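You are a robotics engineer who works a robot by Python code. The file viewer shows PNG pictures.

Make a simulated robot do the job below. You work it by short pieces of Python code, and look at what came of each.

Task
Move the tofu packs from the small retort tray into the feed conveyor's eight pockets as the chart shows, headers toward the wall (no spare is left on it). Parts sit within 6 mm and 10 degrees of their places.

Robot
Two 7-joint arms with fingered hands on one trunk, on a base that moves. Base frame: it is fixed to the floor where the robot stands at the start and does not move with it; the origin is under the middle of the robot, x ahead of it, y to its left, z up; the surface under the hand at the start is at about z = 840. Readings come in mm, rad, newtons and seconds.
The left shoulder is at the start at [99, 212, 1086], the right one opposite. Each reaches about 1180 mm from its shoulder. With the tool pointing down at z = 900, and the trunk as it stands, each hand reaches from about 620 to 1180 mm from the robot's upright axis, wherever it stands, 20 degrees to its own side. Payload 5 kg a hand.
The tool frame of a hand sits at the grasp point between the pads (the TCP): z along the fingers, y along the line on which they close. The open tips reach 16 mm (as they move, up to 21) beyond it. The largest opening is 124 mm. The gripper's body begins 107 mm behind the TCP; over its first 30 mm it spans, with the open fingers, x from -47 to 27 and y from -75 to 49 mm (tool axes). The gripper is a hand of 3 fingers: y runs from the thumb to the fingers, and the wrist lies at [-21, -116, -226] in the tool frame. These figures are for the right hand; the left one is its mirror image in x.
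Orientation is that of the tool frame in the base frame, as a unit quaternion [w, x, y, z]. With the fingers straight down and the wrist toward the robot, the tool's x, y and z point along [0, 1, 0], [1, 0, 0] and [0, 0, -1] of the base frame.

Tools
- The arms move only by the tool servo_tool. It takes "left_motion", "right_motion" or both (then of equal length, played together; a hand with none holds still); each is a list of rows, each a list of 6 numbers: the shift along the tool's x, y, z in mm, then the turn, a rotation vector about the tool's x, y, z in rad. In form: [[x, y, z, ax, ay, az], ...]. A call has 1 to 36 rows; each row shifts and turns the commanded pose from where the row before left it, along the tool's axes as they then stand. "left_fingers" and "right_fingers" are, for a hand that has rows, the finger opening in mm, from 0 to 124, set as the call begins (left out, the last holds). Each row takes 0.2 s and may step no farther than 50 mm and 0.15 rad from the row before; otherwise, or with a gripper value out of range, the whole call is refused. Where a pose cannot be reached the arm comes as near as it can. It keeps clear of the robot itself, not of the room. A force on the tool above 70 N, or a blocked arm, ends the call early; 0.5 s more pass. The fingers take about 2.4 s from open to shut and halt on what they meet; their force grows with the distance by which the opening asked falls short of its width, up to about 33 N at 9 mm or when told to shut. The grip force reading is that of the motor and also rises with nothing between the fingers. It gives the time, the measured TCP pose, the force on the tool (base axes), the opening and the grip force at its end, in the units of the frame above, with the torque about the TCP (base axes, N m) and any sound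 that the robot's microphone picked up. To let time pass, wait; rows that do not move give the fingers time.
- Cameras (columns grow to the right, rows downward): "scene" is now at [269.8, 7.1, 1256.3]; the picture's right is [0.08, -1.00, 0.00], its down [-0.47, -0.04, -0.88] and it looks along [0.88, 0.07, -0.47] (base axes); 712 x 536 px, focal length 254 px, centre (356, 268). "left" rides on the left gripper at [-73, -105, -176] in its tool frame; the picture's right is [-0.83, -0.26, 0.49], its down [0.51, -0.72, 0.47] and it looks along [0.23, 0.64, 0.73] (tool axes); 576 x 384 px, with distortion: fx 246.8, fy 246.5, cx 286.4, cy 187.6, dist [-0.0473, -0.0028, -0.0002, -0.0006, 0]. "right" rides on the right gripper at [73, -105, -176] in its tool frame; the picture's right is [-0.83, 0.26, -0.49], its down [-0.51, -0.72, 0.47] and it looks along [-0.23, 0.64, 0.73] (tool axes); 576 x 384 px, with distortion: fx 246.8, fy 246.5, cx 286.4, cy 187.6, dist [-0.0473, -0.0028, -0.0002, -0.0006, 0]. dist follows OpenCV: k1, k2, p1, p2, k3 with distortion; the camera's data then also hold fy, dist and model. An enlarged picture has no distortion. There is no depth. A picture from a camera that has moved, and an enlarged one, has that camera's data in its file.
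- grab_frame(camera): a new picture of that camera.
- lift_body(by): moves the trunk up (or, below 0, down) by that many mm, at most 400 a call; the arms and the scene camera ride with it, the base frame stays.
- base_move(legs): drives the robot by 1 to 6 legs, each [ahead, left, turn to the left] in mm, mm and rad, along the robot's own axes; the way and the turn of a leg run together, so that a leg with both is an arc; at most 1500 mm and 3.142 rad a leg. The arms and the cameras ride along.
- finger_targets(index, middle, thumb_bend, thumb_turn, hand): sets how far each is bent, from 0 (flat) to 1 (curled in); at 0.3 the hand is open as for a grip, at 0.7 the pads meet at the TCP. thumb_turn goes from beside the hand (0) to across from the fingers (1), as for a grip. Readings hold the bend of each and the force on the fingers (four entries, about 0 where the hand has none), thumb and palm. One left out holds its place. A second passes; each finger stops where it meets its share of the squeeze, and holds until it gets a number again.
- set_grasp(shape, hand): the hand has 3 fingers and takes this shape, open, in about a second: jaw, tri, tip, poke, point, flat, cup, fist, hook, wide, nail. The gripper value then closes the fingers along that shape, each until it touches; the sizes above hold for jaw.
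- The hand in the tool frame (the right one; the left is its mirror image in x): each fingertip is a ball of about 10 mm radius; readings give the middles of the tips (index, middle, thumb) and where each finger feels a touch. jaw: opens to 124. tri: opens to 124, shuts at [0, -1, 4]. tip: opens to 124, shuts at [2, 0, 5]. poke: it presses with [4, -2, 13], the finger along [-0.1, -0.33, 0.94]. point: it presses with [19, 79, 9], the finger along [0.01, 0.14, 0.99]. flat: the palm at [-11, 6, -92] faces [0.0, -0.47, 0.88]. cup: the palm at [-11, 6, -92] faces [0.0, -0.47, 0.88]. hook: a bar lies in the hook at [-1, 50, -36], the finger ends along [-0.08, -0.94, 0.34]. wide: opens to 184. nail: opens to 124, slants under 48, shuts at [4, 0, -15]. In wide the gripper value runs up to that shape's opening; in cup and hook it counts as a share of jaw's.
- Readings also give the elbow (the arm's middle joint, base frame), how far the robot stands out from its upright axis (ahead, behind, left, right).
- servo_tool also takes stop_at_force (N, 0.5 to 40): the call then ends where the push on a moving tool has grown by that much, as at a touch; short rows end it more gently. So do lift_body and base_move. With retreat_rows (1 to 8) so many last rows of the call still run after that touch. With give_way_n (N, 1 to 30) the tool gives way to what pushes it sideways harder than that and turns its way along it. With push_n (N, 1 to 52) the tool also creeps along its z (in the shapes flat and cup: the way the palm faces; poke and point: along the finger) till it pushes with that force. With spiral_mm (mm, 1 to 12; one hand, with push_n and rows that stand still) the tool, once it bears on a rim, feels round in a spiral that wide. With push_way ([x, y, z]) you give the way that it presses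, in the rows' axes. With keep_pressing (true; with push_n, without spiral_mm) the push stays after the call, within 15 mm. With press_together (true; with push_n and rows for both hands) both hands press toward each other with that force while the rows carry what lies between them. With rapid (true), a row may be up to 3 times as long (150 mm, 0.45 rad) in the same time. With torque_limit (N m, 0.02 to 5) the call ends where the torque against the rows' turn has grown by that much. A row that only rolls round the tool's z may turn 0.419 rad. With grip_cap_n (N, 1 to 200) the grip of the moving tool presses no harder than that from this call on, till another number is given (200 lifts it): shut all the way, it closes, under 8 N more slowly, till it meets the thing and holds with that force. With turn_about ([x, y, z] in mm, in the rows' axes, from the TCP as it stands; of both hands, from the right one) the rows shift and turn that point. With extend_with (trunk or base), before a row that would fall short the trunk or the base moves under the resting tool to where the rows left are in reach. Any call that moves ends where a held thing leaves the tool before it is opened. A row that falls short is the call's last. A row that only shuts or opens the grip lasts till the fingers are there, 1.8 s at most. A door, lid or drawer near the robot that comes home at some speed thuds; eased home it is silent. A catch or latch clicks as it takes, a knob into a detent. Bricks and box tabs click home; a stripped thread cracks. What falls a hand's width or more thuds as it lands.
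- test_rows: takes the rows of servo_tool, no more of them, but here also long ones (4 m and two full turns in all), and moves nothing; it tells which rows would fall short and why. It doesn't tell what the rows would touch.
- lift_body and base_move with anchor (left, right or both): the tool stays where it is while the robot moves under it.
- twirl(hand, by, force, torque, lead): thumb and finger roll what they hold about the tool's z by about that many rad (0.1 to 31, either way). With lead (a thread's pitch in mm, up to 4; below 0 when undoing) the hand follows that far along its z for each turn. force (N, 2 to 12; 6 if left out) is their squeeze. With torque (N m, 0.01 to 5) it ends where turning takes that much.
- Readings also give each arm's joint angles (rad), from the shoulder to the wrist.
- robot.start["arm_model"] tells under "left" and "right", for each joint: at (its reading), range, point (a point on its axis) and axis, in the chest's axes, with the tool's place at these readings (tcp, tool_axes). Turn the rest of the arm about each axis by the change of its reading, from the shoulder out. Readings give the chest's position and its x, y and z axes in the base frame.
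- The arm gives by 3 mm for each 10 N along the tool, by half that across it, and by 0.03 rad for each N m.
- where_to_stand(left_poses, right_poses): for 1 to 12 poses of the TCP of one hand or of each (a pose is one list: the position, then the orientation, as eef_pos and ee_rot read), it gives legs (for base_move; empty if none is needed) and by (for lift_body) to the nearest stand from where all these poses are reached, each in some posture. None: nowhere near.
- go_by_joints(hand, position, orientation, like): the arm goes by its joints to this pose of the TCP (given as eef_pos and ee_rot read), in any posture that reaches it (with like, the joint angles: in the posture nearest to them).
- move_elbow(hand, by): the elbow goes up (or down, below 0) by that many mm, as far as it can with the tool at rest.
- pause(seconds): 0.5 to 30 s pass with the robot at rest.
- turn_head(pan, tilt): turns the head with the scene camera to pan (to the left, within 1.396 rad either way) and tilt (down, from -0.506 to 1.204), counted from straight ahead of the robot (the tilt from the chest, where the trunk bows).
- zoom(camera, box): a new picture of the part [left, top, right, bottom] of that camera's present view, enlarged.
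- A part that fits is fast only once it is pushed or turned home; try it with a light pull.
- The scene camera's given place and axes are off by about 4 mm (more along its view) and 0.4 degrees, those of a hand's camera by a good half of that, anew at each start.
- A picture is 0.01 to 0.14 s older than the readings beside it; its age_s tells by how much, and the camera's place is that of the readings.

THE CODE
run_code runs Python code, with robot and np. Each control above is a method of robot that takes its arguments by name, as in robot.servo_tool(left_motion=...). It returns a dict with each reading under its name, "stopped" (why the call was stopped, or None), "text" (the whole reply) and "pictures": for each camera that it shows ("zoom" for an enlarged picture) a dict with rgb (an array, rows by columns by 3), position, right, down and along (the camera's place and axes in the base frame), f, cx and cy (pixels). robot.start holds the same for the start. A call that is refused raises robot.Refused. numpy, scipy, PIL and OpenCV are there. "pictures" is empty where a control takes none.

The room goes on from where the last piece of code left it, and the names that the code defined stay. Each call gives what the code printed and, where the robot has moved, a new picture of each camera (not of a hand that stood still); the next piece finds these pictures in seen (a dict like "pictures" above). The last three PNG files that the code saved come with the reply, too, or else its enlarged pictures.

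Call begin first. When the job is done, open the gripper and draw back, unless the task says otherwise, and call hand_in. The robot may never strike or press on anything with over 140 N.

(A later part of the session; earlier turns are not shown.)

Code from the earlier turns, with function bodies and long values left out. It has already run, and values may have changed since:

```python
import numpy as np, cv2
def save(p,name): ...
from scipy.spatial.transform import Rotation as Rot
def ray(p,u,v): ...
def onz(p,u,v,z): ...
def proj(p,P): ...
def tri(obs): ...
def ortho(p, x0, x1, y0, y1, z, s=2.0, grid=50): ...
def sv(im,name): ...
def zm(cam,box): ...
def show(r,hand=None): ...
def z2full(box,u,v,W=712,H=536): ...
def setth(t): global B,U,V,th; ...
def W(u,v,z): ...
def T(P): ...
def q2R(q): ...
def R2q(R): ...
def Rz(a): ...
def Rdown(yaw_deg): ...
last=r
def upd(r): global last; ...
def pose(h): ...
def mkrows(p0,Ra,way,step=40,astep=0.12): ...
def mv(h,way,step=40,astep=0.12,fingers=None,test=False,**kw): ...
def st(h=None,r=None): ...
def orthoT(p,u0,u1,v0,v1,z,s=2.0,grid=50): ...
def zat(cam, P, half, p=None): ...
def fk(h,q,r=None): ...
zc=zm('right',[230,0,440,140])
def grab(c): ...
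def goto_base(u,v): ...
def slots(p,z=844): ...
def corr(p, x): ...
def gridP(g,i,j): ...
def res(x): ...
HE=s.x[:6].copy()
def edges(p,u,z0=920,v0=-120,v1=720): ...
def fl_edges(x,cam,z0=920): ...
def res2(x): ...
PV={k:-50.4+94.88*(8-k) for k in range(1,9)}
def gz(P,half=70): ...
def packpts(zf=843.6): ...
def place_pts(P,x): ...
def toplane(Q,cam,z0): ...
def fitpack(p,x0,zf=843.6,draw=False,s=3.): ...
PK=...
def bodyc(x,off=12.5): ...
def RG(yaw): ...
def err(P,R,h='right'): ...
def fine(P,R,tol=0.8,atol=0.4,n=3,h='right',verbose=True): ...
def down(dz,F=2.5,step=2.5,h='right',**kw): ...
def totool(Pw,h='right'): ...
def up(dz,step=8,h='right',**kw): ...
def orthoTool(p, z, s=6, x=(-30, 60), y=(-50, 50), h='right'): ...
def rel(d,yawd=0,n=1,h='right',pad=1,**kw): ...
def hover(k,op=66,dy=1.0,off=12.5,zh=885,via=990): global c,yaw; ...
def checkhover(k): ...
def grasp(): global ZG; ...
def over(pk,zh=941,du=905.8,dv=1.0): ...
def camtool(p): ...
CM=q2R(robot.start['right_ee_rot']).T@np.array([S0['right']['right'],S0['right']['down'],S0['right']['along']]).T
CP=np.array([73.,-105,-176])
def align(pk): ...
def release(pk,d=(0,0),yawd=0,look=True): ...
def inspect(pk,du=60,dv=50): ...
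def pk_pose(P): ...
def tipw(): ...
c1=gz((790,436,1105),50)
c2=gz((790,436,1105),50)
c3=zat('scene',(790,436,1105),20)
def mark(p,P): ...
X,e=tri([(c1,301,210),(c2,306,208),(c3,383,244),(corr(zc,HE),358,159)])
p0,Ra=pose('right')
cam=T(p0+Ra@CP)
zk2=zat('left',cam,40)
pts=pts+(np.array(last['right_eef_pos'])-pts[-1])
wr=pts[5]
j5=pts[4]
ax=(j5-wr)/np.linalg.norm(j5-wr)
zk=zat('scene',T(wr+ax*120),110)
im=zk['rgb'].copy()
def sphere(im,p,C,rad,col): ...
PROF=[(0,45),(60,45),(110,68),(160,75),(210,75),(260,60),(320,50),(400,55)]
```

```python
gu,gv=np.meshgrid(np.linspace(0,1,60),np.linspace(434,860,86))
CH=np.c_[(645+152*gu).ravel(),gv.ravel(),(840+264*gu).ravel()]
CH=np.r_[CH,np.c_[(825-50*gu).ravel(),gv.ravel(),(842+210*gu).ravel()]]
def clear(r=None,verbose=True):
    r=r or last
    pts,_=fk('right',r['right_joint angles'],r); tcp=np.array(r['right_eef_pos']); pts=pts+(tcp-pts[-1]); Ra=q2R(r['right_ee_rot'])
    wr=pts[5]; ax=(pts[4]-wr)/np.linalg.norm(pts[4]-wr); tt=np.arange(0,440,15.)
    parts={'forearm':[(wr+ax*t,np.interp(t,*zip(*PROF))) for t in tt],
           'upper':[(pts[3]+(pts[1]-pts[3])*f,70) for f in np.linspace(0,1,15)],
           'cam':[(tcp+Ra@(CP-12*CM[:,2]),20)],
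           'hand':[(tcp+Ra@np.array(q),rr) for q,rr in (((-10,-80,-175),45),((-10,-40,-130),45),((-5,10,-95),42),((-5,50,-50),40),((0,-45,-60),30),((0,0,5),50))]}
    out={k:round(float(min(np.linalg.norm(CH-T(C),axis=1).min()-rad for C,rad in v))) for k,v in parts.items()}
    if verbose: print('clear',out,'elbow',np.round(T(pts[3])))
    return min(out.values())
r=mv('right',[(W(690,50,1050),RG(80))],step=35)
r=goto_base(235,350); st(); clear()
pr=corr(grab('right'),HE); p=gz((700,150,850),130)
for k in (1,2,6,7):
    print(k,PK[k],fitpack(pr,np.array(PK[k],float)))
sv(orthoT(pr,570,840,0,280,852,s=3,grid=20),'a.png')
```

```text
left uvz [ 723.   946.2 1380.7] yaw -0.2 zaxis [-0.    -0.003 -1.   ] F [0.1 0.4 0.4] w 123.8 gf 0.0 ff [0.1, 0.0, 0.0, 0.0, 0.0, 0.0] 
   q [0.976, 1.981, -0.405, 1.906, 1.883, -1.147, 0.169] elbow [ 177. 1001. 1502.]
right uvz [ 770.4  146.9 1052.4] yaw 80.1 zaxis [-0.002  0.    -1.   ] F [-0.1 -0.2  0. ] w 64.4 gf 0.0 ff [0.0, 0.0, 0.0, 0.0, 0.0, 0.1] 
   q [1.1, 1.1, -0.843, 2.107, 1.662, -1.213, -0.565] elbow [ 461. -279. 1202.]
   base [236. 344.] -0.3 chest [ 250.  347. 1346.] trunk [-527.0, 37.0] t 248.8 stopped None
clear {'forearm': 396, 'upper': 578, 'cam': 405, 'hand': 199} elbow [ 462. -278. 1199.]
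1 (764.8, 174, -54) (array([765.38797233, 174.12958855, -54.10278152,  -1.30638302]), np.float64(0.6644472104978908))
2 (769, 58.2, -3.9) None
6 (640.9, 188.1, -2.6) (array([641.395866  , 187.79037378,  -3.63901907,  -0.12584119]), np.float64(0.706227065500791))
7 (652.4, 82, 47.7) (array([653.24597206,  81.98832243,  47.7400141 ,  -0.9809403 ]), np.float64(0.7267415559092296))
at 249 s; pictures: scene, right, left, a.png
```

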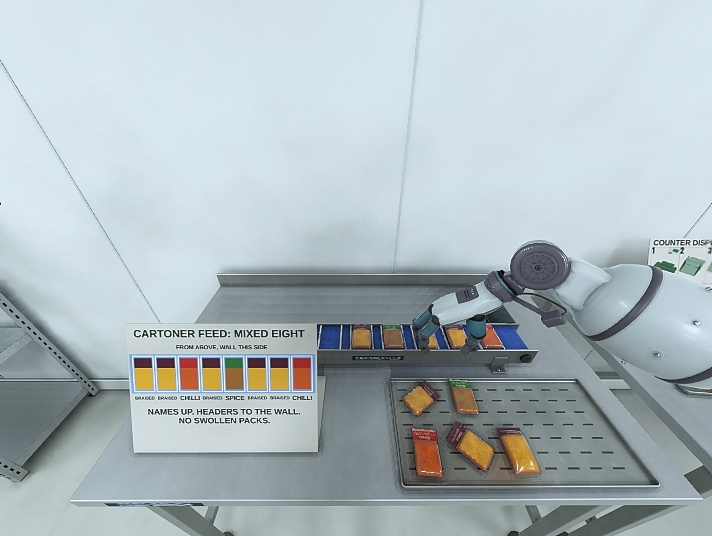

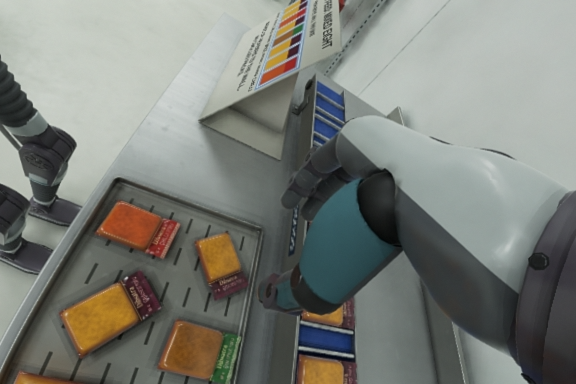

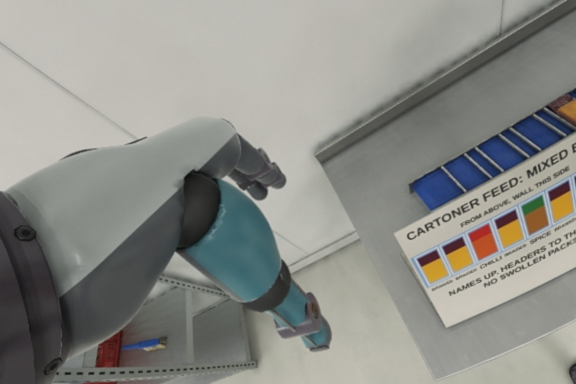

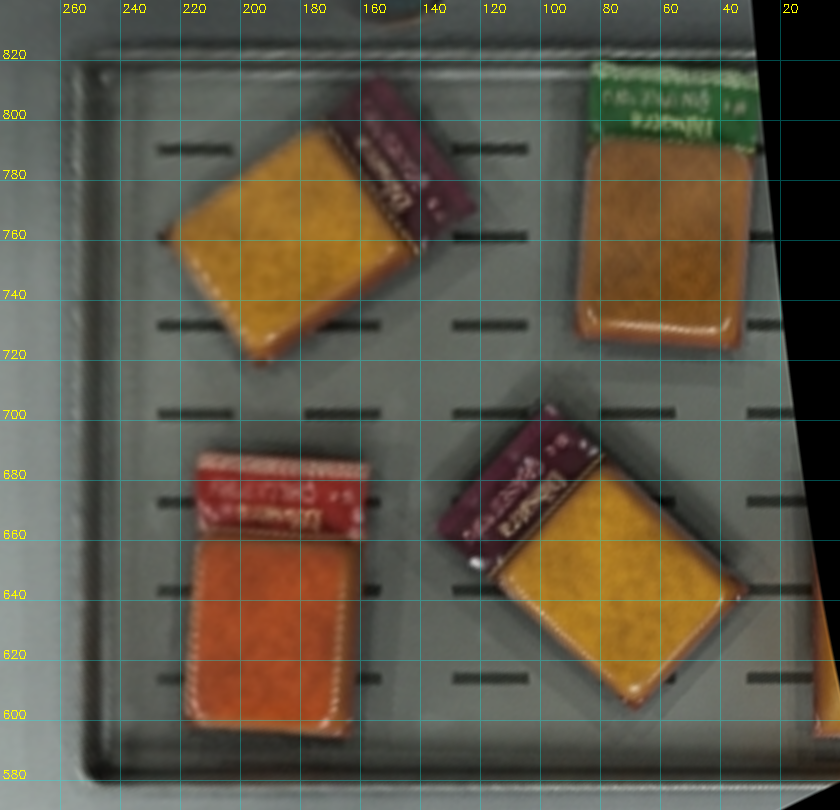

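```python
TILT=Rot.from_rotvec([0,np.radians(5),0]).as_matrix()
PK[6]=(641.3,188,-3); PK[7]=(652.8,82,47.7); PK[1]=(765.3,174.1,-54)
def grasp(rise=1.0,zmax=864.5):
    global ZG
    z=T(pose('right')[0])[2]
    if z>869: 
        r=down(z-867,F=3,step=3)
        if r['stopped']: st('right'); print(r.get('right_touch')); return False
    r=down(9,F=2.0,step=1.0); zt=T(r['right_eef_pos'])[2]; print('touch z',round(zt,1),r.get('right_touch'),r['stopped'] and r['stopped'][:20])
    if zt>zmax: st('right'); return False
    rel((0,0,rise))
    r=upd(robot.servo_tool(right_motion=[[0]*6]*7,right_fingers=35,grip_cap_n=6)); st('right'); print(r.get('right_touch'))
    ZG=T(r['right_eef_pos'])[2]
    ok=45<r['right_grip_width']<54 and r['right_gripper_force']>4
    if not ok: print('BAD GRIP'); return False
    r=up(24,6); 
    if r['stopped']: return False
    r=up(105,25); st('right')
    return not r['stopped']
for pk in (1,2,3):
    t=mv('right',[(W(925,250,1000),RG(90)),(W(925,PV[pk],1000),RG(90)),(W(906,PV[pk],935),RG(90))],test=True); print(pk,t['text'].split('\n')[0][:300])
hover(6,op=65,dy=0.5,zh=882,via=980); checkhover(6); clear()
```

```text
1 every row is in reach
2 every row is in reach
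3 every row is in reach
err [ 0.6 -0.1  1.3] [-0.4 -0.1 -0.4]
right uvz [628.2 189.3 880.7] yaw 87.4 zaxis [-0.089  0.011 -0.996] F [-0.2  0.6 -0.3] w 64.4 gf 0.2 ff [0.1, 0.0, 0.0, 0.1, 0.0, 0.0] 
   q [0.798, 1.124, -1.002, 2.236, 1.466, -0.997, -0.642] elbow [ 402. -283. 1153.]
   base [236. 344.] -0.3 chest [ 249.  348. 1348.] trunk [-527.0, 37.0] t 253.8 stopped None
clear {'forearm': 336, 'upper': 581, 'cam': 381, 'hand': 162} elbow [ 402. -284. 1151.]
at 254 s; pictures: scene, right, a.png, b.png
```

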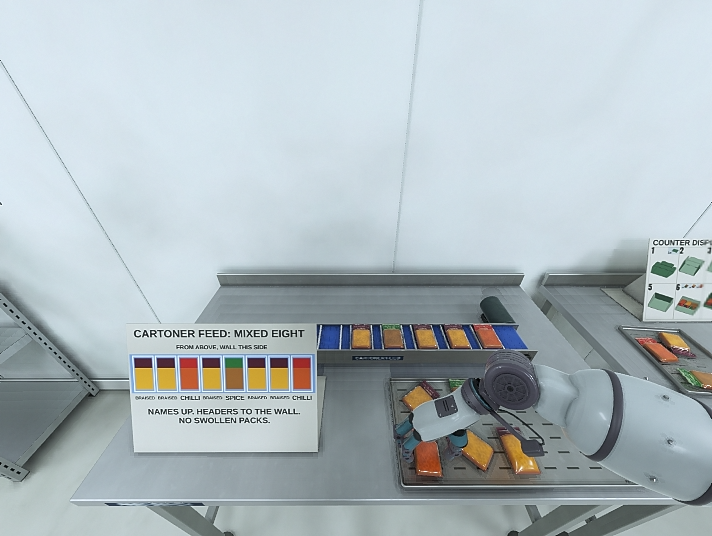

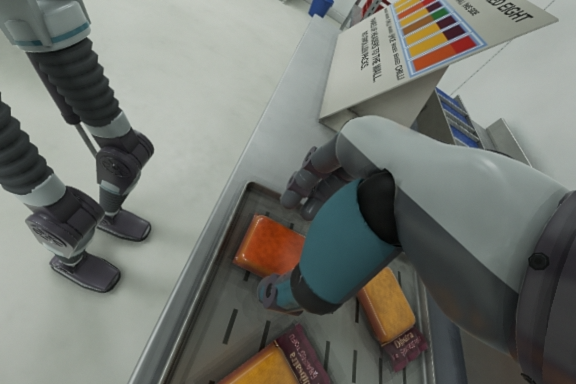

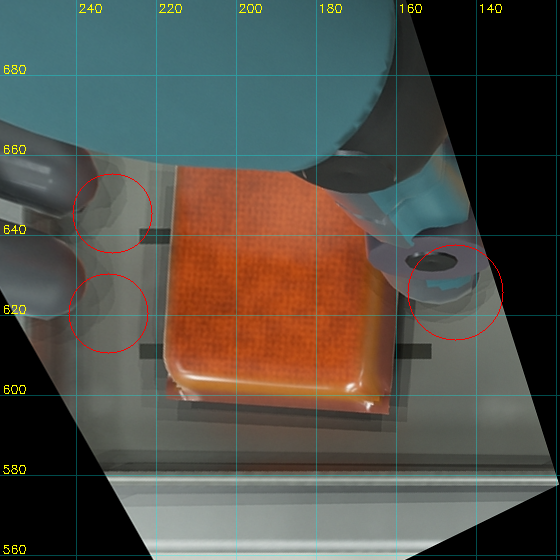

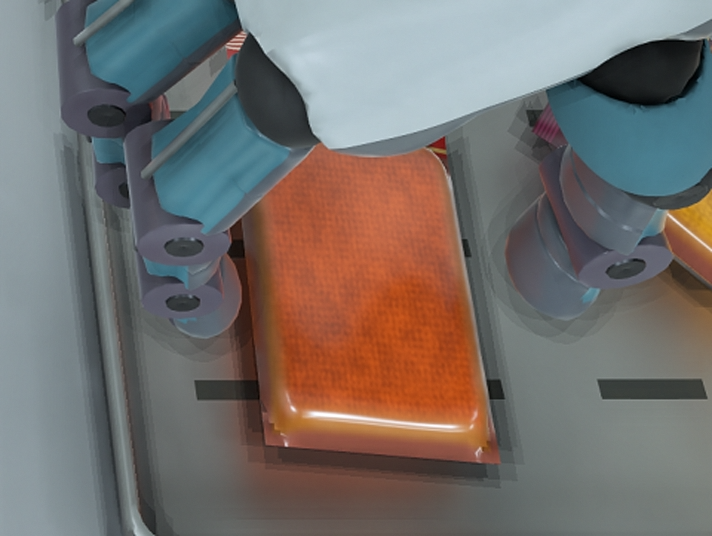

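```python
def over_far(pk,zh=942,du=906.3,dv=1.5):
    r=mv('right',[(W(912,230,990),RG(90))],step=25,astep=0.1); clear()
    if r['stopped']: return False
    ez=T(r['right_elbow'])[2]
    if ez<1300:
        r=upd(robot.move_elbow(hand='right',by=float(1330-ez))); st('right'); clear()
    v=230; vt=PV[pk]+dv
    while v<vt:
        v=min(v+(120 if v<300 else 50),vt)
        r=mv('right',[(W(du+3,v,990),RG(90))],step=20)
        if r['stopped'] or clear()<35: print('HALT'); return False
    for z in (965,zh+8,zh):
        r=mv('right',[(W(du,vt,z),RG(90))],step=8 if z>zh else 4)
        if r['stopped'] or clear()<20: print('HALT'); return False
    r=upd(robot.pause(seconds=0.5)); st('right'); return True
if grasp():
    if over_far(3): p=align(3); save(zat('scene',(915,PV[3],930),45),'b.png')
```

```text
touch z 861.0 [None, [-21.3, 39.4, 15.7], None] stopped in row 9 (ri
right uvz [628.5 191.  861.4] yaw 87.4 zaxis [-0.087  0.01  -0.996] F [ 0.9 -0.2  0.6] w 49.1 gf 5.9 ff [3.8, 1.7, 0.1, 0.0, 5.5, 0.0] 
   q [0.775, 1.11, -1.014, 2.21, 1.445, -0.979, -0.663] elbow [ 400. -279. 1145.]
   base [236. 344.] -0.3 chest [ 249.  348. 1348.] trunk [-527.0, 36.0] t 260.4 stopped None
[[9.2, 26.0, 4.5], [-15.5, 25.6, 4.4], [0.1, -27.2, 4.4]]
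right uvz [626.6 188.3 990.3] yaw 87.4 zaxis [-0.086  0.008 -0.996] F [ 0.3 -0.1  0. ] w 49.6 gf 5.7 ff [4.1, 1.5, 0.0, 0.1, 5.4, 0.0] 
   q [0.911, 1.171, -0.892, 2.353, 1.595, -1.117, -0.525] elbow [ 414. -294. 1189.]
   base [236. 344.] -0.3 chest [ 249.  348. 1348.] trunk [-527.0, 36.0] t 263.1 stopped None
clear {'forearm': 328, 'upper': 510, 'cam': 311, 'hand': 168} elbow [ 601. -143. 1142.]
right uvz [914.5 231.4 990.1] yaw 90.1 zaxis [-0.085 -0.002 -0.996] F [ 0.2 -0.8 -1. ] w 48.8 gf 6.4 ff [3.5, 2.3, 0.0, 0.0, 5.6, 0.1] 
   q [1.812, 0.761, -1.819, 1.576, 2.159, -0.951, -0.997] elbow [ 636. -170. 1325.]
   base [236. 344.] -0.3 chest [ 249.  349. 1348.] trunk [-527.0, 36.0] t 268.2 stopped None
clear {'forearm': 326, 'upper': 543, 'cam': 309, 'hand': 168} elbow [ 637. -169. 1328.]
clear {'forearm': 231, 'upper': 502, 'cam': 200, 'hand': 93} elbow [ 683. -103. 1332.]
clear {'forearm': 194, 'upper': 473, 'cam': 153, 'hand': 68} elbow [ 703.  -65. 1328.]
clear {'forearm': 184, 'upper': 458, 'cam': 135, 'hand': 68} elbow [ 714.  -43. 1335.]
clear {'forearm': 165, 'upper': 450, 'cam': 118, 'hand': 55} elbow [ 713.  -40. 1318.]
clear {'forearm': 162, 'upper': 449, 'cam': 117, 'hand': 51} elbow [ 712.  -42. 1310.]
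clear {'forearm': 159, 'upper': 446, 'cam': 114, 'hand': 51} elbow [ 712.  -39. 1307.]
right uvz [906.2 425.7 941.8] yaw 89.6 zaxis [-0.088  0.003 -0.996] F [-0.4 -0.2 -0.4] w 49.1 gf 5.9 ff [3.2, 2.2, 0.0, 0.0, 5.7, 0.0] 
   q [1.772, 0.438, -1.871, 1.492, 2.079, -0.759, -0.775] elbow [ 715.  -37. 1307.]
   base [236. 344.] -0.3 chest [ 249.  347. 1349.] trunk [-527.0, 36.0] t 275.7 stopped None
tool by picture [908.1 426.4 940.8] seal z 931.4 model pocket v 424.0
at 276 s; pictures: scene, right, a.png, b.png
```

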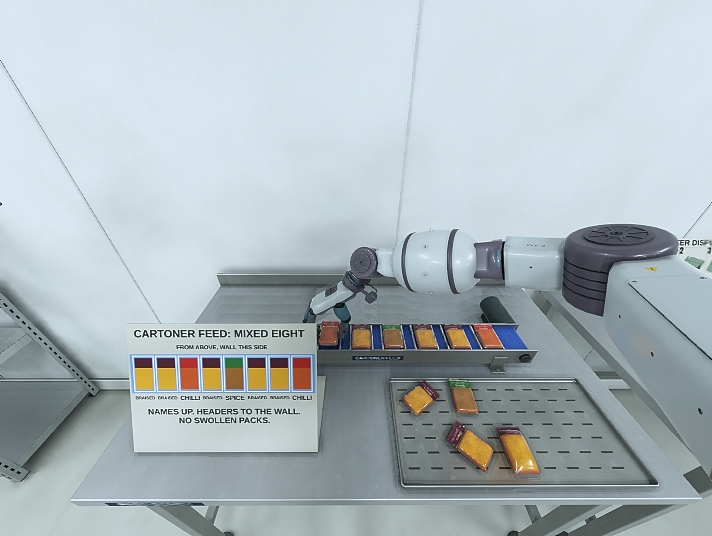

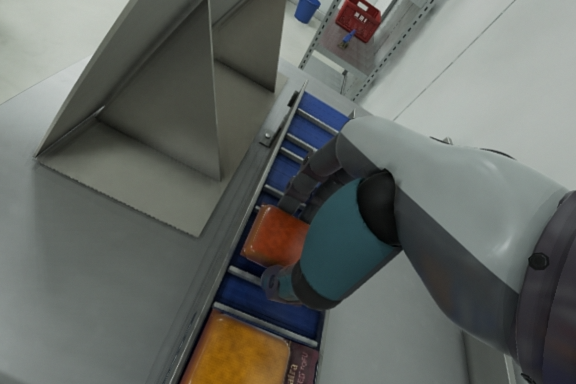

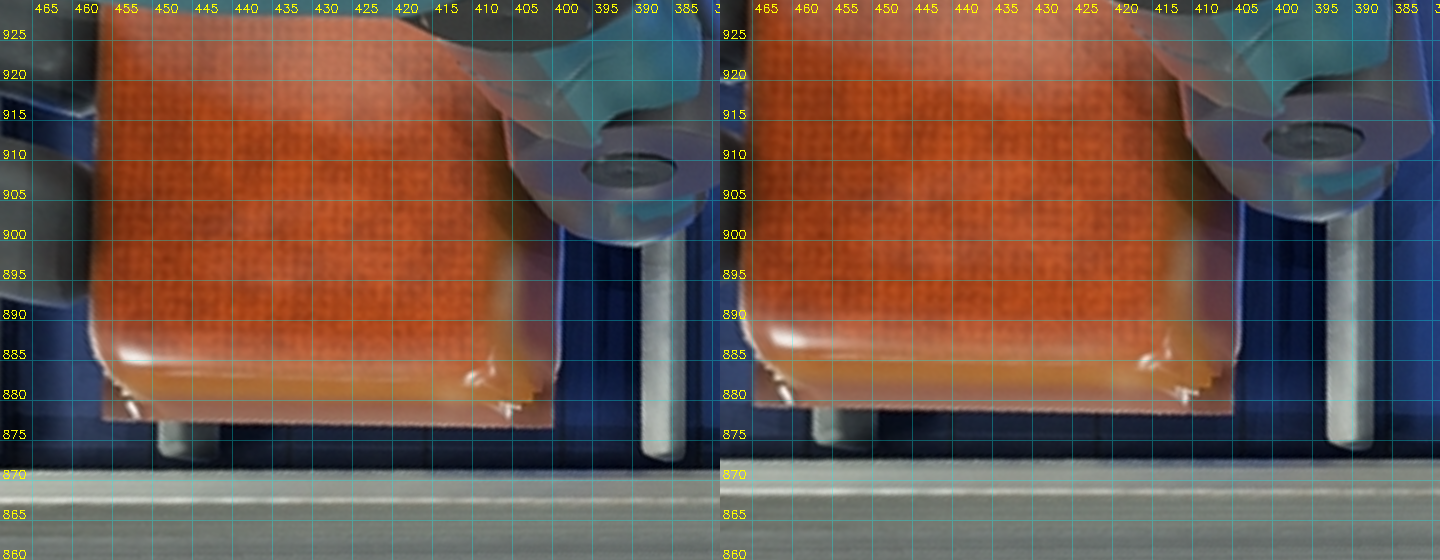

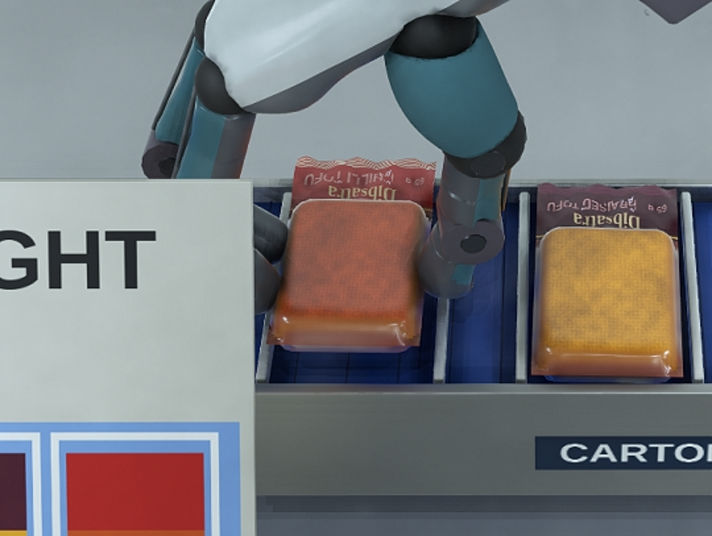

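```python
def release(pk,d=(0,0),yawd=0,look=True,zmax=937.5):
    if abs(d[0])+abs(d[1])+abs(yawd)>0: rel((d[0],d[1],0),yawd,n=2)
    r=down(12,F=2.0,step=1.0); zt=T(r['right_eef_pos'])[2]; st('right'); print(r.get('right_touch')); clear()
    if zt>zmax or not r['stopped']: print('NOT RELEASED'); return False
    r=upd(robot.servo_tool(right_motion=[[0]*6]*4,right_fingers=58))
    r=upd(robot.servo_tool(right_motion=[[0]*6]*2,right_fingers=66))
    r=up(20,5); print('after',r['right_finger forces'],r['stopped'])
    if look: inspect(pk,du=55,dv=30); clear()
    return True
release(3,(-2.6,-1.8),0.9); save(zat('scene',(915,PV[4],920),55),'b.png')
```

```text
right uvz [904.1 424.  934.6] yaw 90.4 zaxis [-0.088  0.004 -0.996] F [-0.5 -1.6  0.7] w 47.4 gf 5.9 ff [3.1, 4.1, 0.1, 0.0, 5.8, 0.0] 
   q [1.758, 0.443, -1.864, 1.494, 2.072, -0.763, -0.791] elbow [ 713.  -43. 1301.]
   base [236. 344.] -0.3 chest [ 249.  347. 1349.] trunk [-527.0, 36.0] t 278.9 stopped stopped in row 10 (right hand): the force on the tool changed by as much as was asked; the commanded pose now lies on the row's line, as far along as the tool got
[[8.6, 25.8, 4.6], [-18.1, 27.5, 7.4], [-0.2, -26.9, 3.3]]
clear {'forearm': 157, 'upper': 445, 'cam': 115, 'hand': 47} elbow [ 712.  -40. 1301.]
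after [0.0, 0.0, 0.0, 0.0, 0.0, 0.0] None
right uvz [ 968.   454.8 1027.6] yaw 90.5 zaxis [-0.091 -0.004 -0.996] F [ 0.8  0.2 -0.6] w 64.6 gf 0.1 ff [0.0, 0.0, 0.0, 0.0, 0.0, 0.0] 
   q [1.836, 0.339, -1.784, 1.3, 2.168, -0.934, -0.824] elbow [ 731.   10. 1337.]
   base [236. 344.] -0.3 chest [ 249.  348. 1349.] trunk [-527.0, 36.0] t 284.2 stopped None
fit (array([917.45313693, 422.72328841,  -1.9092675 ,   0.25187622]), np.float64(0.6376345062518046)) model 424.0
clear {'forearm': 223, 'upper': 418, 'cam': 166, 'hand': 130} elbow [ 729.    8. 1337.]
at 284 s; pictures: scene, right, a.png, b.png
```

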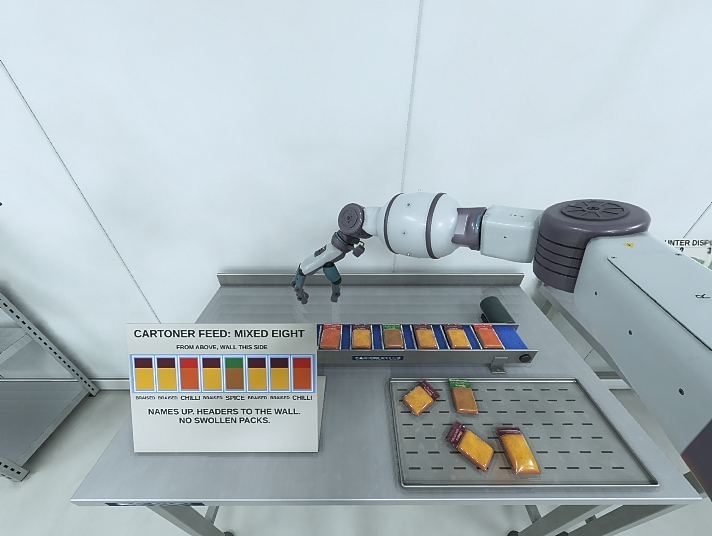

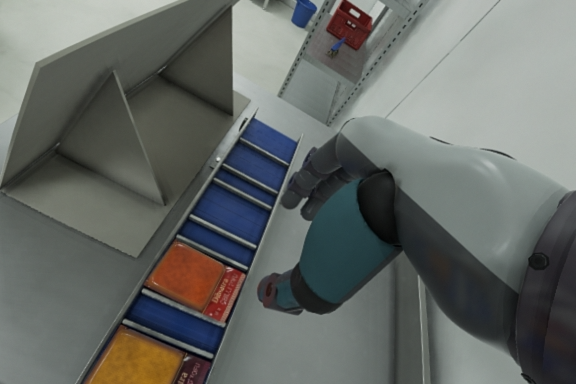

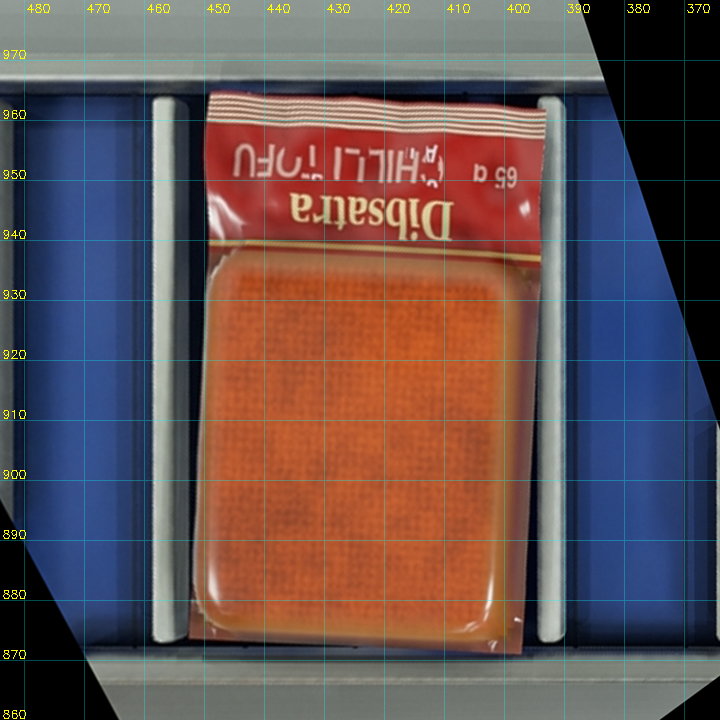

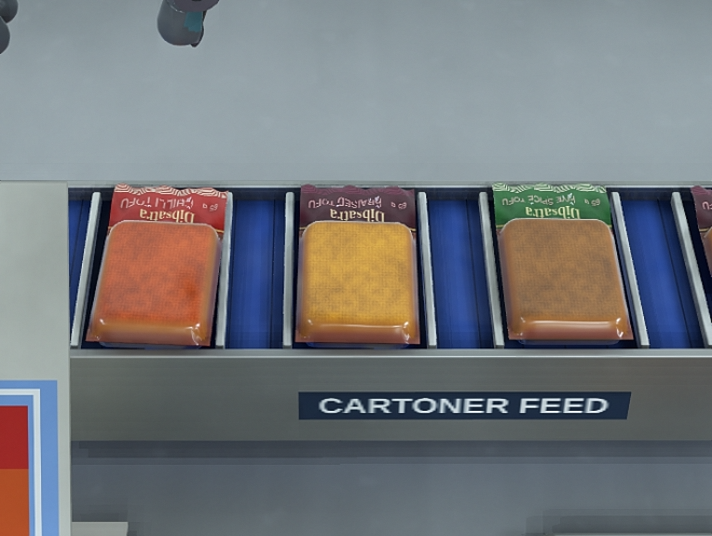

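```python
r=mv('right',[(W(940,220,1020),RG(90))],step=35); clear()
hover(7,op=66,dy=1.0,zh=882,via=1000); checkhover(7); clear()
```

```text
clear {'forearm': 357, 'upper': 542, 'cam': 333, 'hand': 186} elbow [ 640. -167. 1332.]
err [-0.4 -1.   0.4] [ 0.2  0.2 -0.2]
right uvz [644.1  74.4 881.6] yaw 137.9 zaxis [-0.055 -0.068 -0.996] F [-0.3 -0.1 -0.3] w 64.5 gf 0.0 ff [0.0, 0.0, 0.0, 0.0, 0.0, 0.0] 
   q [1.66, 1.119, -1.915, 2.007, 1.963, -1.241, -1.677] elbow [ 502. -283. 1289.]
   base [236. 344.] -0.3 chest [ 250.  348. 1348.] trunk [-527.0, 36.0] t 291.8 stopped None
clear {'forearm': 362, 'upper': 581, 'cam': 465, 'hand': 287} elbow [ 500. -280. 1292.]
at 292 s; pictures: scene, right, a.png, b.png
```

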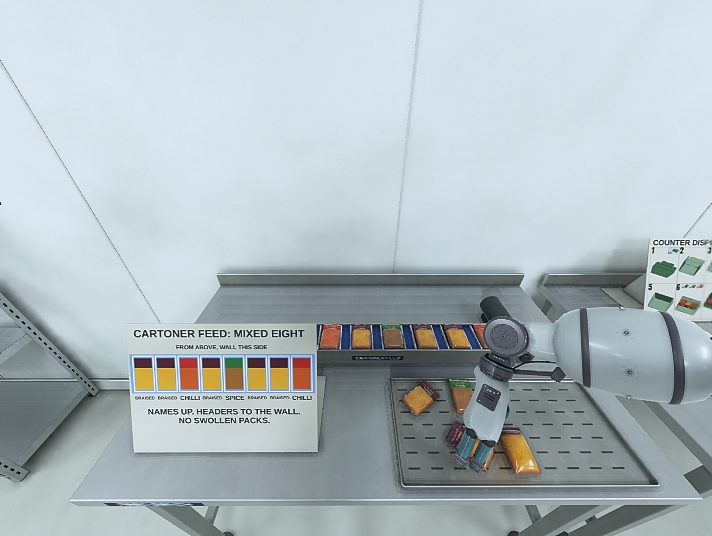

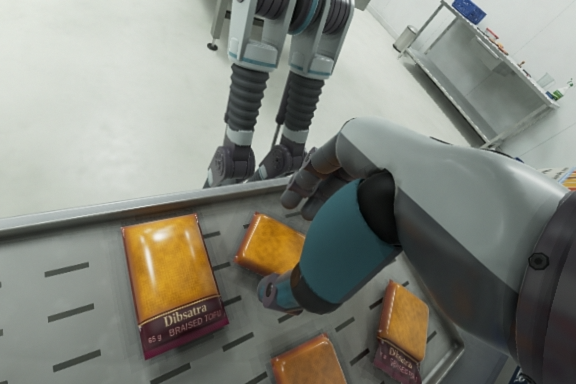

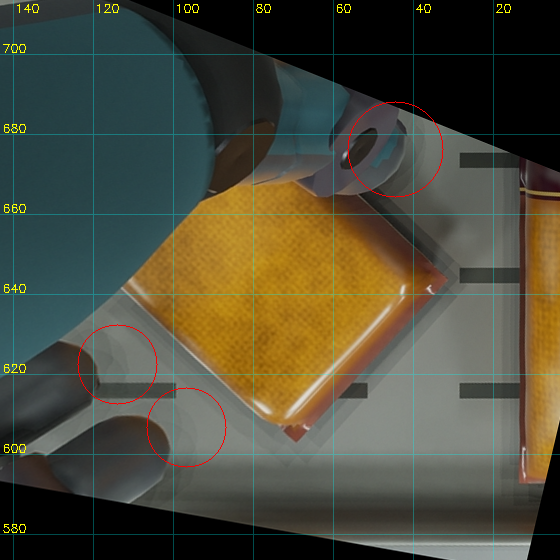

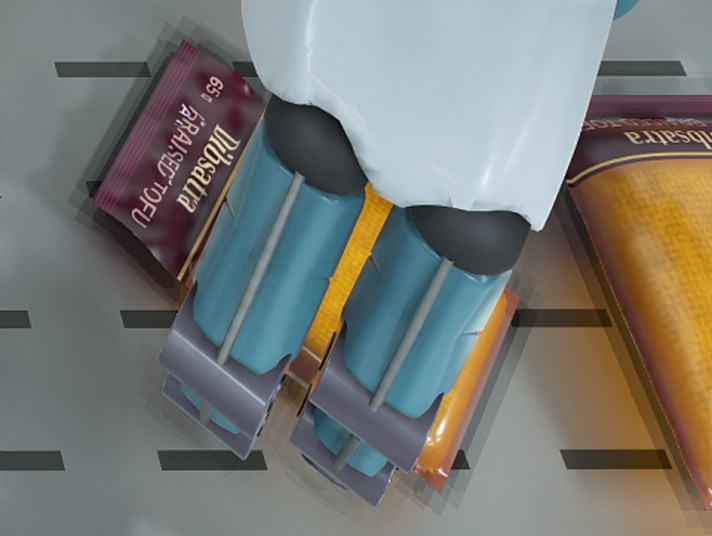

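```python
if grasp(rise=1.5):
    if over_far(2): p=align(2); save(zat('scene',(840,430,1080),60),'b.png')
```

```text
touch z 862.0 [None, [-21.0, 40.7, 16.2], None] stopped in row 6 (ri
right uvz [643.9  74.6 863.6] yaw 137.9 zaxis [-0.057 -0.068 -0.996] F [-0.2 -0.3  0.1] w 48.9 gf 5.9 ff [3.7, 1.6, 0.0, 0.0, 5.2, 0.1] 
   q [1.63, 1.107, -1.915, 1.986, 1.95, -1.223, -1.691] elbow [ 504. -278. 1284.]
   base [236. 344.] -0.3 chest [ 250.  348. 1348.] trunk [-527.0, 37.0] t 297.6 stopped None
[[8.7, 26.4, 5.0], [-15.9, 26.1, 4.5], [0.2, -26.3, 2.8]]
right uvz [643.6  75.6 991.9] yaw 137.6 zaxis [-0.06  -0.067 -0.996] F [-0.4  0.3 -0.5] w 48.9 gf 5.9 ff [3.6, 1.6, 0.0, 0.1, 5.2, 0.0] 
   q [1.796, 1.19, -1.826, 2.108, 2.072, -1.388, -1.58] elbow [ 475. -295. 1324.]
   base [236. 344.] -0.3 chest [ 250.  348. 1348.] trunk [-527.0, 37.0] t 300.3 stopped None
clear {'forearm': 327, 'upper': 544, 'cam': 311, 'hand': 168} elbow [ 633. -174. 1316.]
clear {'forearm': 229, 'upper': 496, 'cam': 196, 'hand': 91} elbow [ 686. -100. 1323.]
clear {'forearm': 197, 'upper': 474, 'cam': 156, 'hand': 71} elbow [ 702.  -69. 1321.]
clear {'forearm': 167, 'upper': 440, 'cam': 114, 'hand': 64} elbow [ 719.  -26. 1322.]
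clear {'forearm': 148, 'upper': 406, 'cam': 83, 'hand': 64} elbow [ 732.   14. 1321.]
clear {'forearm': 144, 'upper': 390, 'cam': 76, 'hand': 64} elbow [ 736.   32. 1318.]
clear {'forearm': 129, 'upper': 386, 'cam': 56, 'hand': 57} elbow [ 735.   32. 1310.]
clear {'forearm': 124, 'upper': 376, 'cam': 49, 'hand': 54} elbow [ 736.   37. 1297.]
clear {'forearm': 117, 'upper': 373, 'cam': 42, 'hand': 48} elbow [ 734.   39. 1294.]
right uvz [903.9 521.2 942.2] yaw 90.1 zaxis [-0.089 -0.004 -0.996] F [-0.3  1.  -1. ] w 48.9 gf 6.0 ff [3.6, 1.7, 0.0, 0.1, 5.2, 0.1] 
   q [1.749, 0.271, -1.834, 1.393, 2.023, -0.764, -0.672] elbow [ 737.   40. 1292.]
   base [236. 344.] -0.3 chest [ 249.  347. 1348.] trunk [-527.0, 37.0] t 313.2 stopped None
tool by picture [904.9 521.8 941.9] seal z 930.3 model pocket v 518.9
at 313 s; pictures: scene, right, a.png, b.png
```

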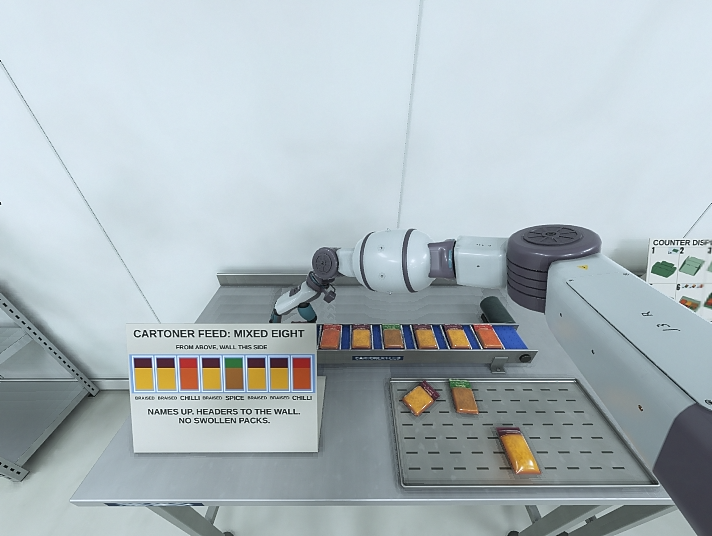

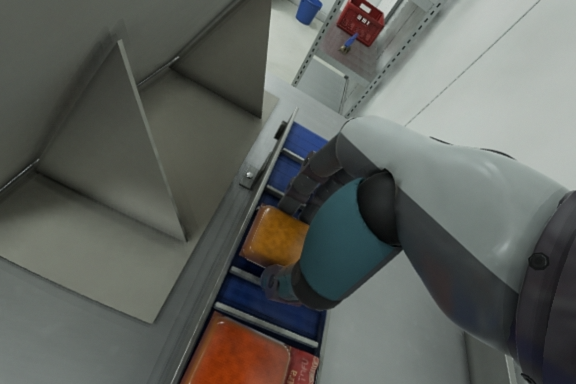

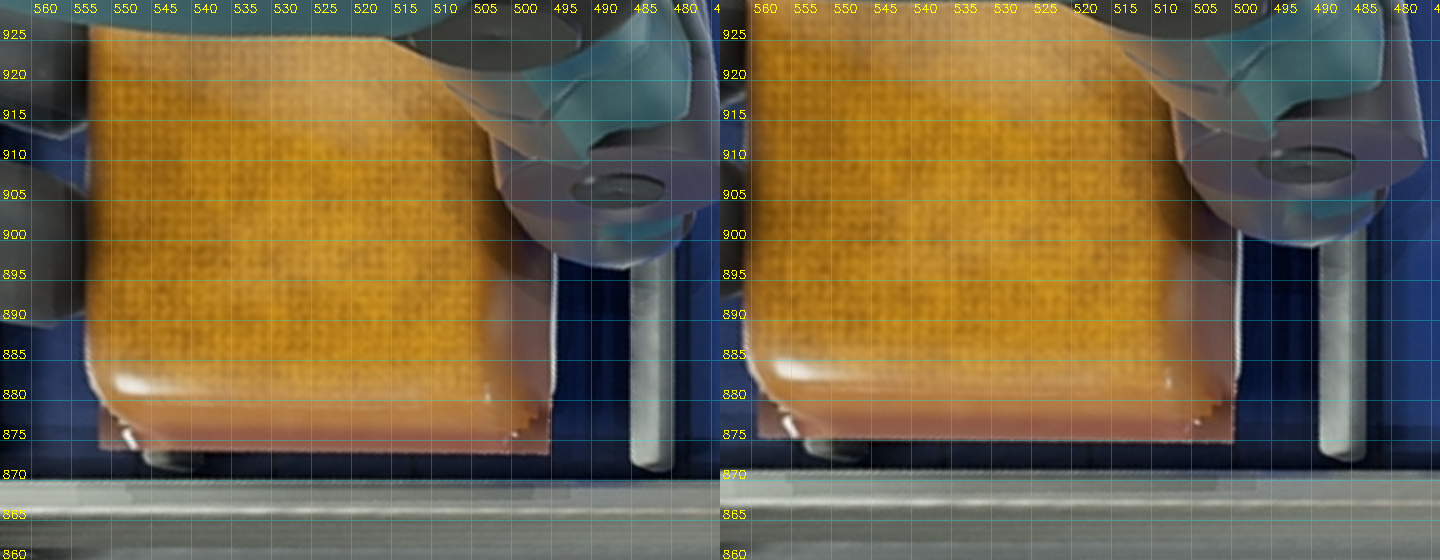

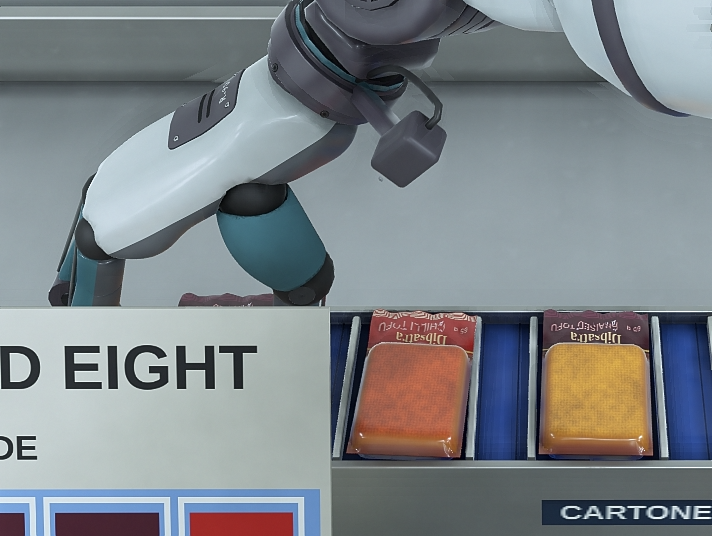

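```python
def release(pk,d=(0,0),yawd=0,look=True,zmax=937.5):
    if abs(d[0])+abs(d[1])+abs(yawd)>0: rel((d[0],d[1],0),yawd,n=2)
    r=down(12,F=1.5,step=0.6); zt=T(r['right_eef_pos'])[2]; st('right'); print(r.get('right_touch')); clear()
    if zt>zmax or not r['stopped']: print('NOT RELEASED'); return False
    r=upd(robot.servo_tool(right_motion=[[0]*6]*4,right_fingers=58))
    r=upd(robot.servo_tool(right_motion=[[0]*6]*2,right_fingers=66))
    r=up(20,5); print('after',r['right_finger forces'],r['stopped'])
    if look: inspect(pk,du=55,dv=30); clear()
    return True
release(2,(0,-1.4),0.9)
```

```text
right uvz [906.7 519.8 936.2] yaw 90.9 zaxis [-0.089 -0.004 -0.996] F [-0.2 -0.3  1.1] w 48.9 gf 5.8 ff [3.4, 2.7, 0.1, 0.0, 5.2, 0.0] 
   q [1.733, 0.269, -1.824, 1.375, 2.025, -0.778, -0.705] elbow [ 733.   39. 1287.]
   base [236. 344.] -0.3 chest [ 249.  347. 1348.] trunk [-527.0, 37.0] t 317.1 stopped stopped in row 13 (right hand): the force on the tool changed by as much as was asked; the commanded pose now lies on the row's line, as far along as the tool got
[[9.1, 26.3, 5.4], [-18.4, 27.9, 8.0], [-0.2, -26.6, 3.4]]
clear {'forearm': 117, 'upper': 369, 'cam': 44, 'hand': 50} elbow [ 734.   40. 1288.]
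after [0.0, 0.0, 0.0, 0.1, 0.0, 0.0] None
right uvz [ 967.6  547.8 1030.3] yaw 90.3 zaxis [-0.084  0.006 -0.996] F [-0.8 -0.3  0.1] w 64.1 gf 0.1 ff [0.1, 0.0, 0.1, 0.0, 0.0, 0.1] 
   q [1.803, 0.18, -1.737, 1.185, 2.114, -0.929, -0.754] elbow [ 743.   84. 1323.]
   base [236. 344.] -0.3 chest [ 248.  347. 1349.] trunk [-527.0, 37.0] t 322.6 stopped None
fit (array([918.33938908, 517.27861258,  -1.09383949,   0.73681664]), np.float64(0.4783289442126651)) model 518.88
clear {'forearm': 177, 'upper': 348, 'cam': 141, 'hand': 131} elbow [ 743.   84. 1325.]
at 323 s; pictures: scene, right, a.png
```

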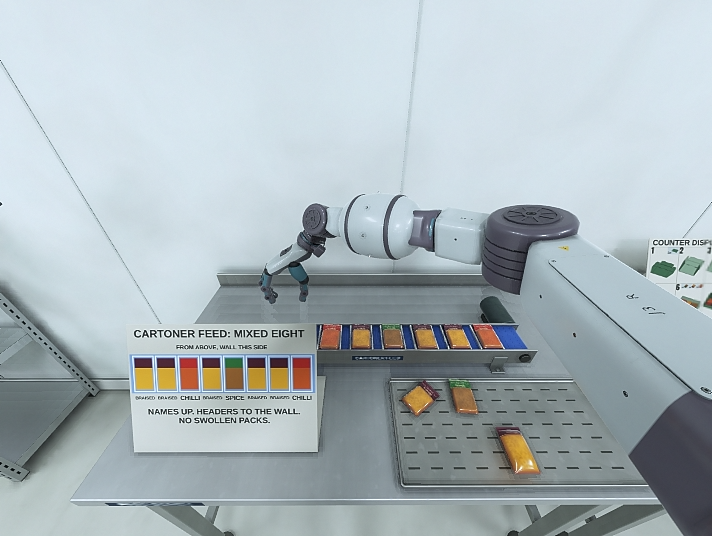

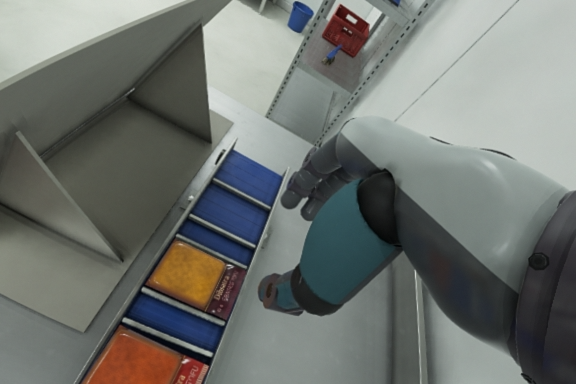

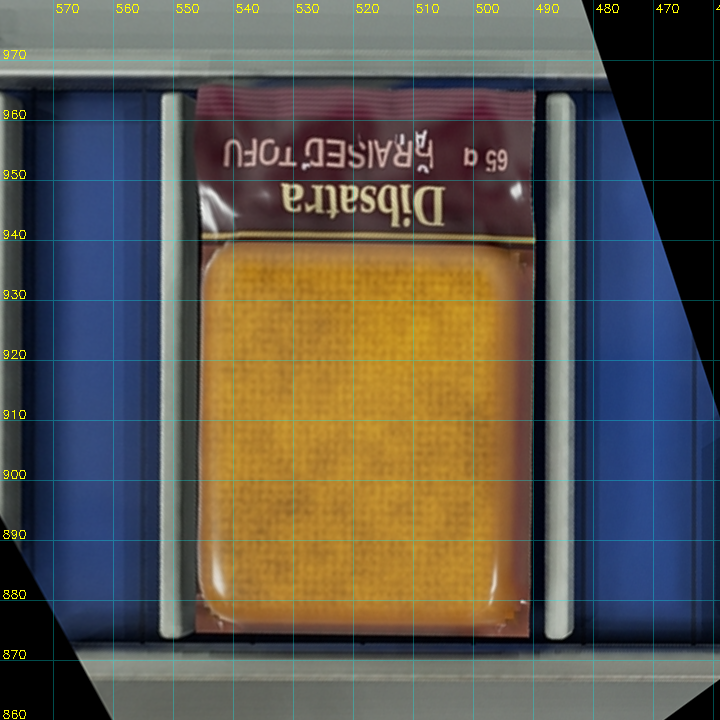

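```python
r=mv('right',[(W(950,400,1025),RG(90))],step=30); clear(); r=mv('right',[(W(930,200,1020),RG(90))],step=35); clear()
hover(1,op=65,dy=0.5,zh=882,via=1000); checkhover(1); clear()
```

```text
clear {'forearm': 241, 'upper': 459, 'cam': 189, 'hand': 119} elbow [ 711.  -49. 1326.]
clear {'forearm': 367, 'upper': 549, 'cam': 348, 'hand': 192} elbow [ 626. -182. 1323.]
err [0.6 0.6 0.8] [-0.1 -0.   0. ]
right uvz [757.8 183.9 881.2] yaw 36.0 zaxis [-0.051  0.073 -0.996] F [-0.5  0.6 -0.2] w 64.8 gf 0.1 ff [0.0, 0.0, 0.1, 0.0, 0.0, 0.0] 
   q [1.676, 1.1, -1.991, 2.185, 0.705, -0.613, 0.887] elbow [ 507. -277. 1290.]
   base [236. 344.] -0.3 chest [ 248.  347. 1348.] trunk [-527.0, 37.0] t 331.1 stopped None
clear {'forearm': 319, 'upper': 581, 'cam': 277, 'hand': 188} elbow [ 505. -276. 1290.]
at 331 s; pictures: scene, right, a.png, b.png
```

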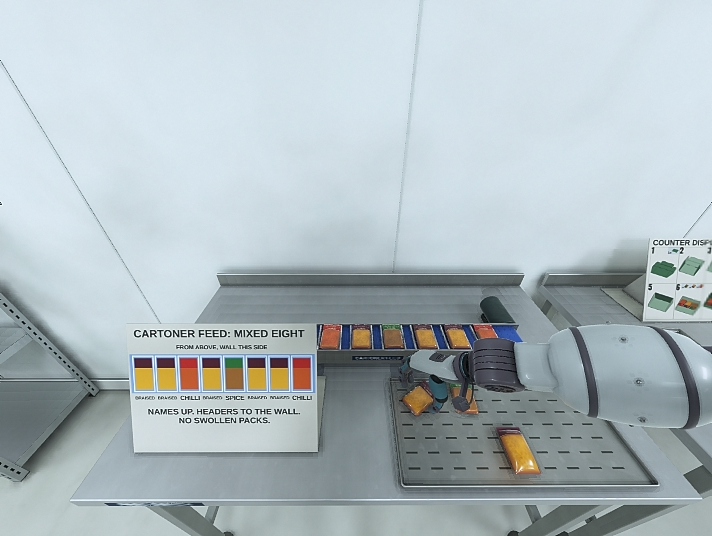

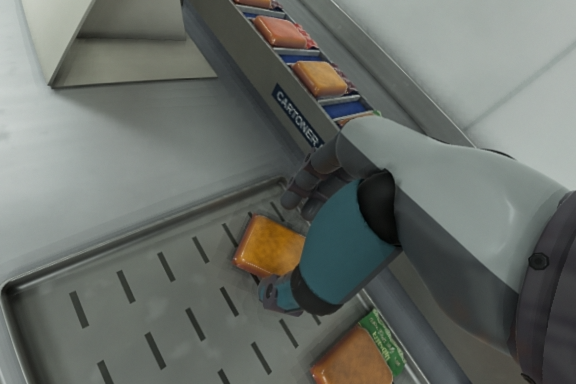

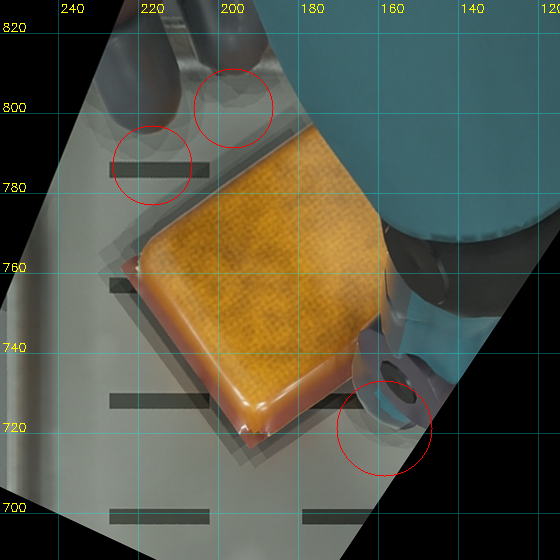

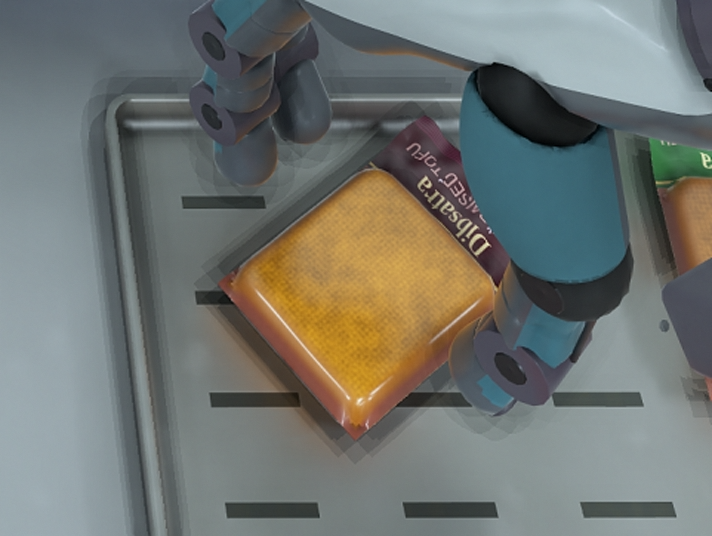

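```python
if grasp(rise=1.5):
    if over_far(1): p=align(1); save(zat('scene',(840,480,1100),60),'b.png')
```

```text
touch z 861.8 [None, [-20.7, 39.2, 15.7], None] stopped in row 9 (ri
right uvz [759.4 183.8 862.5] yaw 36.0 zaxis [-0.053  0.071 -0.996] F [-1.3 -0.2 -0.6] w 47.6 gf 5.9 ff [3.6, 2.6, 0.0, 0.0, 6.4, 0.0] 
   q [1.646, 1.082, -2.0, 2.157, 0.658, -0.592, 0.915] elbow [ 510. -271. 1283.]
   base [236. 344.] -0.3 chest [ 248.  347. 1349.] trunk [-527.0, 36.0] t 337.8 stopped None
[[9.3, 24.9, 4.5], [-14.8, 25.0, 5.6], [-0.6, -27.9, 3.8]]
right uvz [758.1 182.3 991. ] yaw 36.0 zaxis [-0.051  0.073 -0.996] F [ 0.2  0.  -1. ] w 47.6 gf 5.7 ff [3.6, 2.5, 0.0, 0.1, 6.2, 0.1] 
   q [1.89, 1.161, -1.981, 2.295, 0.969, -0.716, 0.771] elbow [ 485. -290. 1345.]
   base [236. 344.] -0.3 chest [ 248.  347. 1349.] trunk [-527.0, 36.0] t 340.5 stopped None
clear {'forearm': 325, 'upper': 544, 'cam': 309, 'hand': 167} elbow [ 635. -171. 1323.]
clear {'forearm': 229, 'upper': 500, 'cam': 197, 'hand': 91} elbow [ 684. -101. 1328.]
clear {'forearm': 195, 'upper': 472, 'cam': 154, 'hand': 70} elbow [ 704.  -64. 1326.]
clear {'forearm': 166, 'upper': 442, 'cam': 113, 'hand': 64} elbow [ 718.  -26. 1329.]
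clear {'forearm': 149, 'upper': 407, 'cam': 84, 'hand': 64} elbow [ 731.   17. 1327.]
clear {'forearm': 131, 'upper': 367, 'cam': 72, 'hand': 63} elbow [ 740.   61. 1323.]
clear {'forearm': 116, 'upper': 328, 'cam': 76, 'hand': 66} elbow [ 747.  103. 1319.]
clear {'forearm': 110, 'upper': 313, 'cam': 73, 'hand': 66} elbow [ 747.  122. 1320.]
clear {'forearm': 93, 'upper': 304, 'cam': 54, 'hand': 56} elbow [ 744.  122. 1304.]
clear {'forearm': 81, 'upper': 298, 'cam': 41, 'hand': 52} elbow [ 745.  126. 1298.]
clear {'forearm': 77, 'upper': 294, 'cam': 38, 'hand': 50} elbow [ 743.  124. 1288.]
right uvz [905.7 614.8 941.9] yaw 90.2 zaxis [-0.094  0.009 -0.996] F [ 0.1  0.6 -0.7] w 46.4 gf 5.4 ff [3.1, 3.1, 0.0, 0.0, 6.4, 0.1] 
   q [1.737, 0.091, -1.831, 1.236, 2.046, -0.757, -0.649] elbow [ 743.  123. 1290.]
   base [236. 344.] -0.3 chest [ 249.  348. 1350.] trunk [-527.0, 36.0] t 354.9 stopped None
tool by picture [905.5 613.8 941.1] seal z 930.6 model pocket v 613.8
at 355 s; pictures: scene, right, a.png, b.png
```

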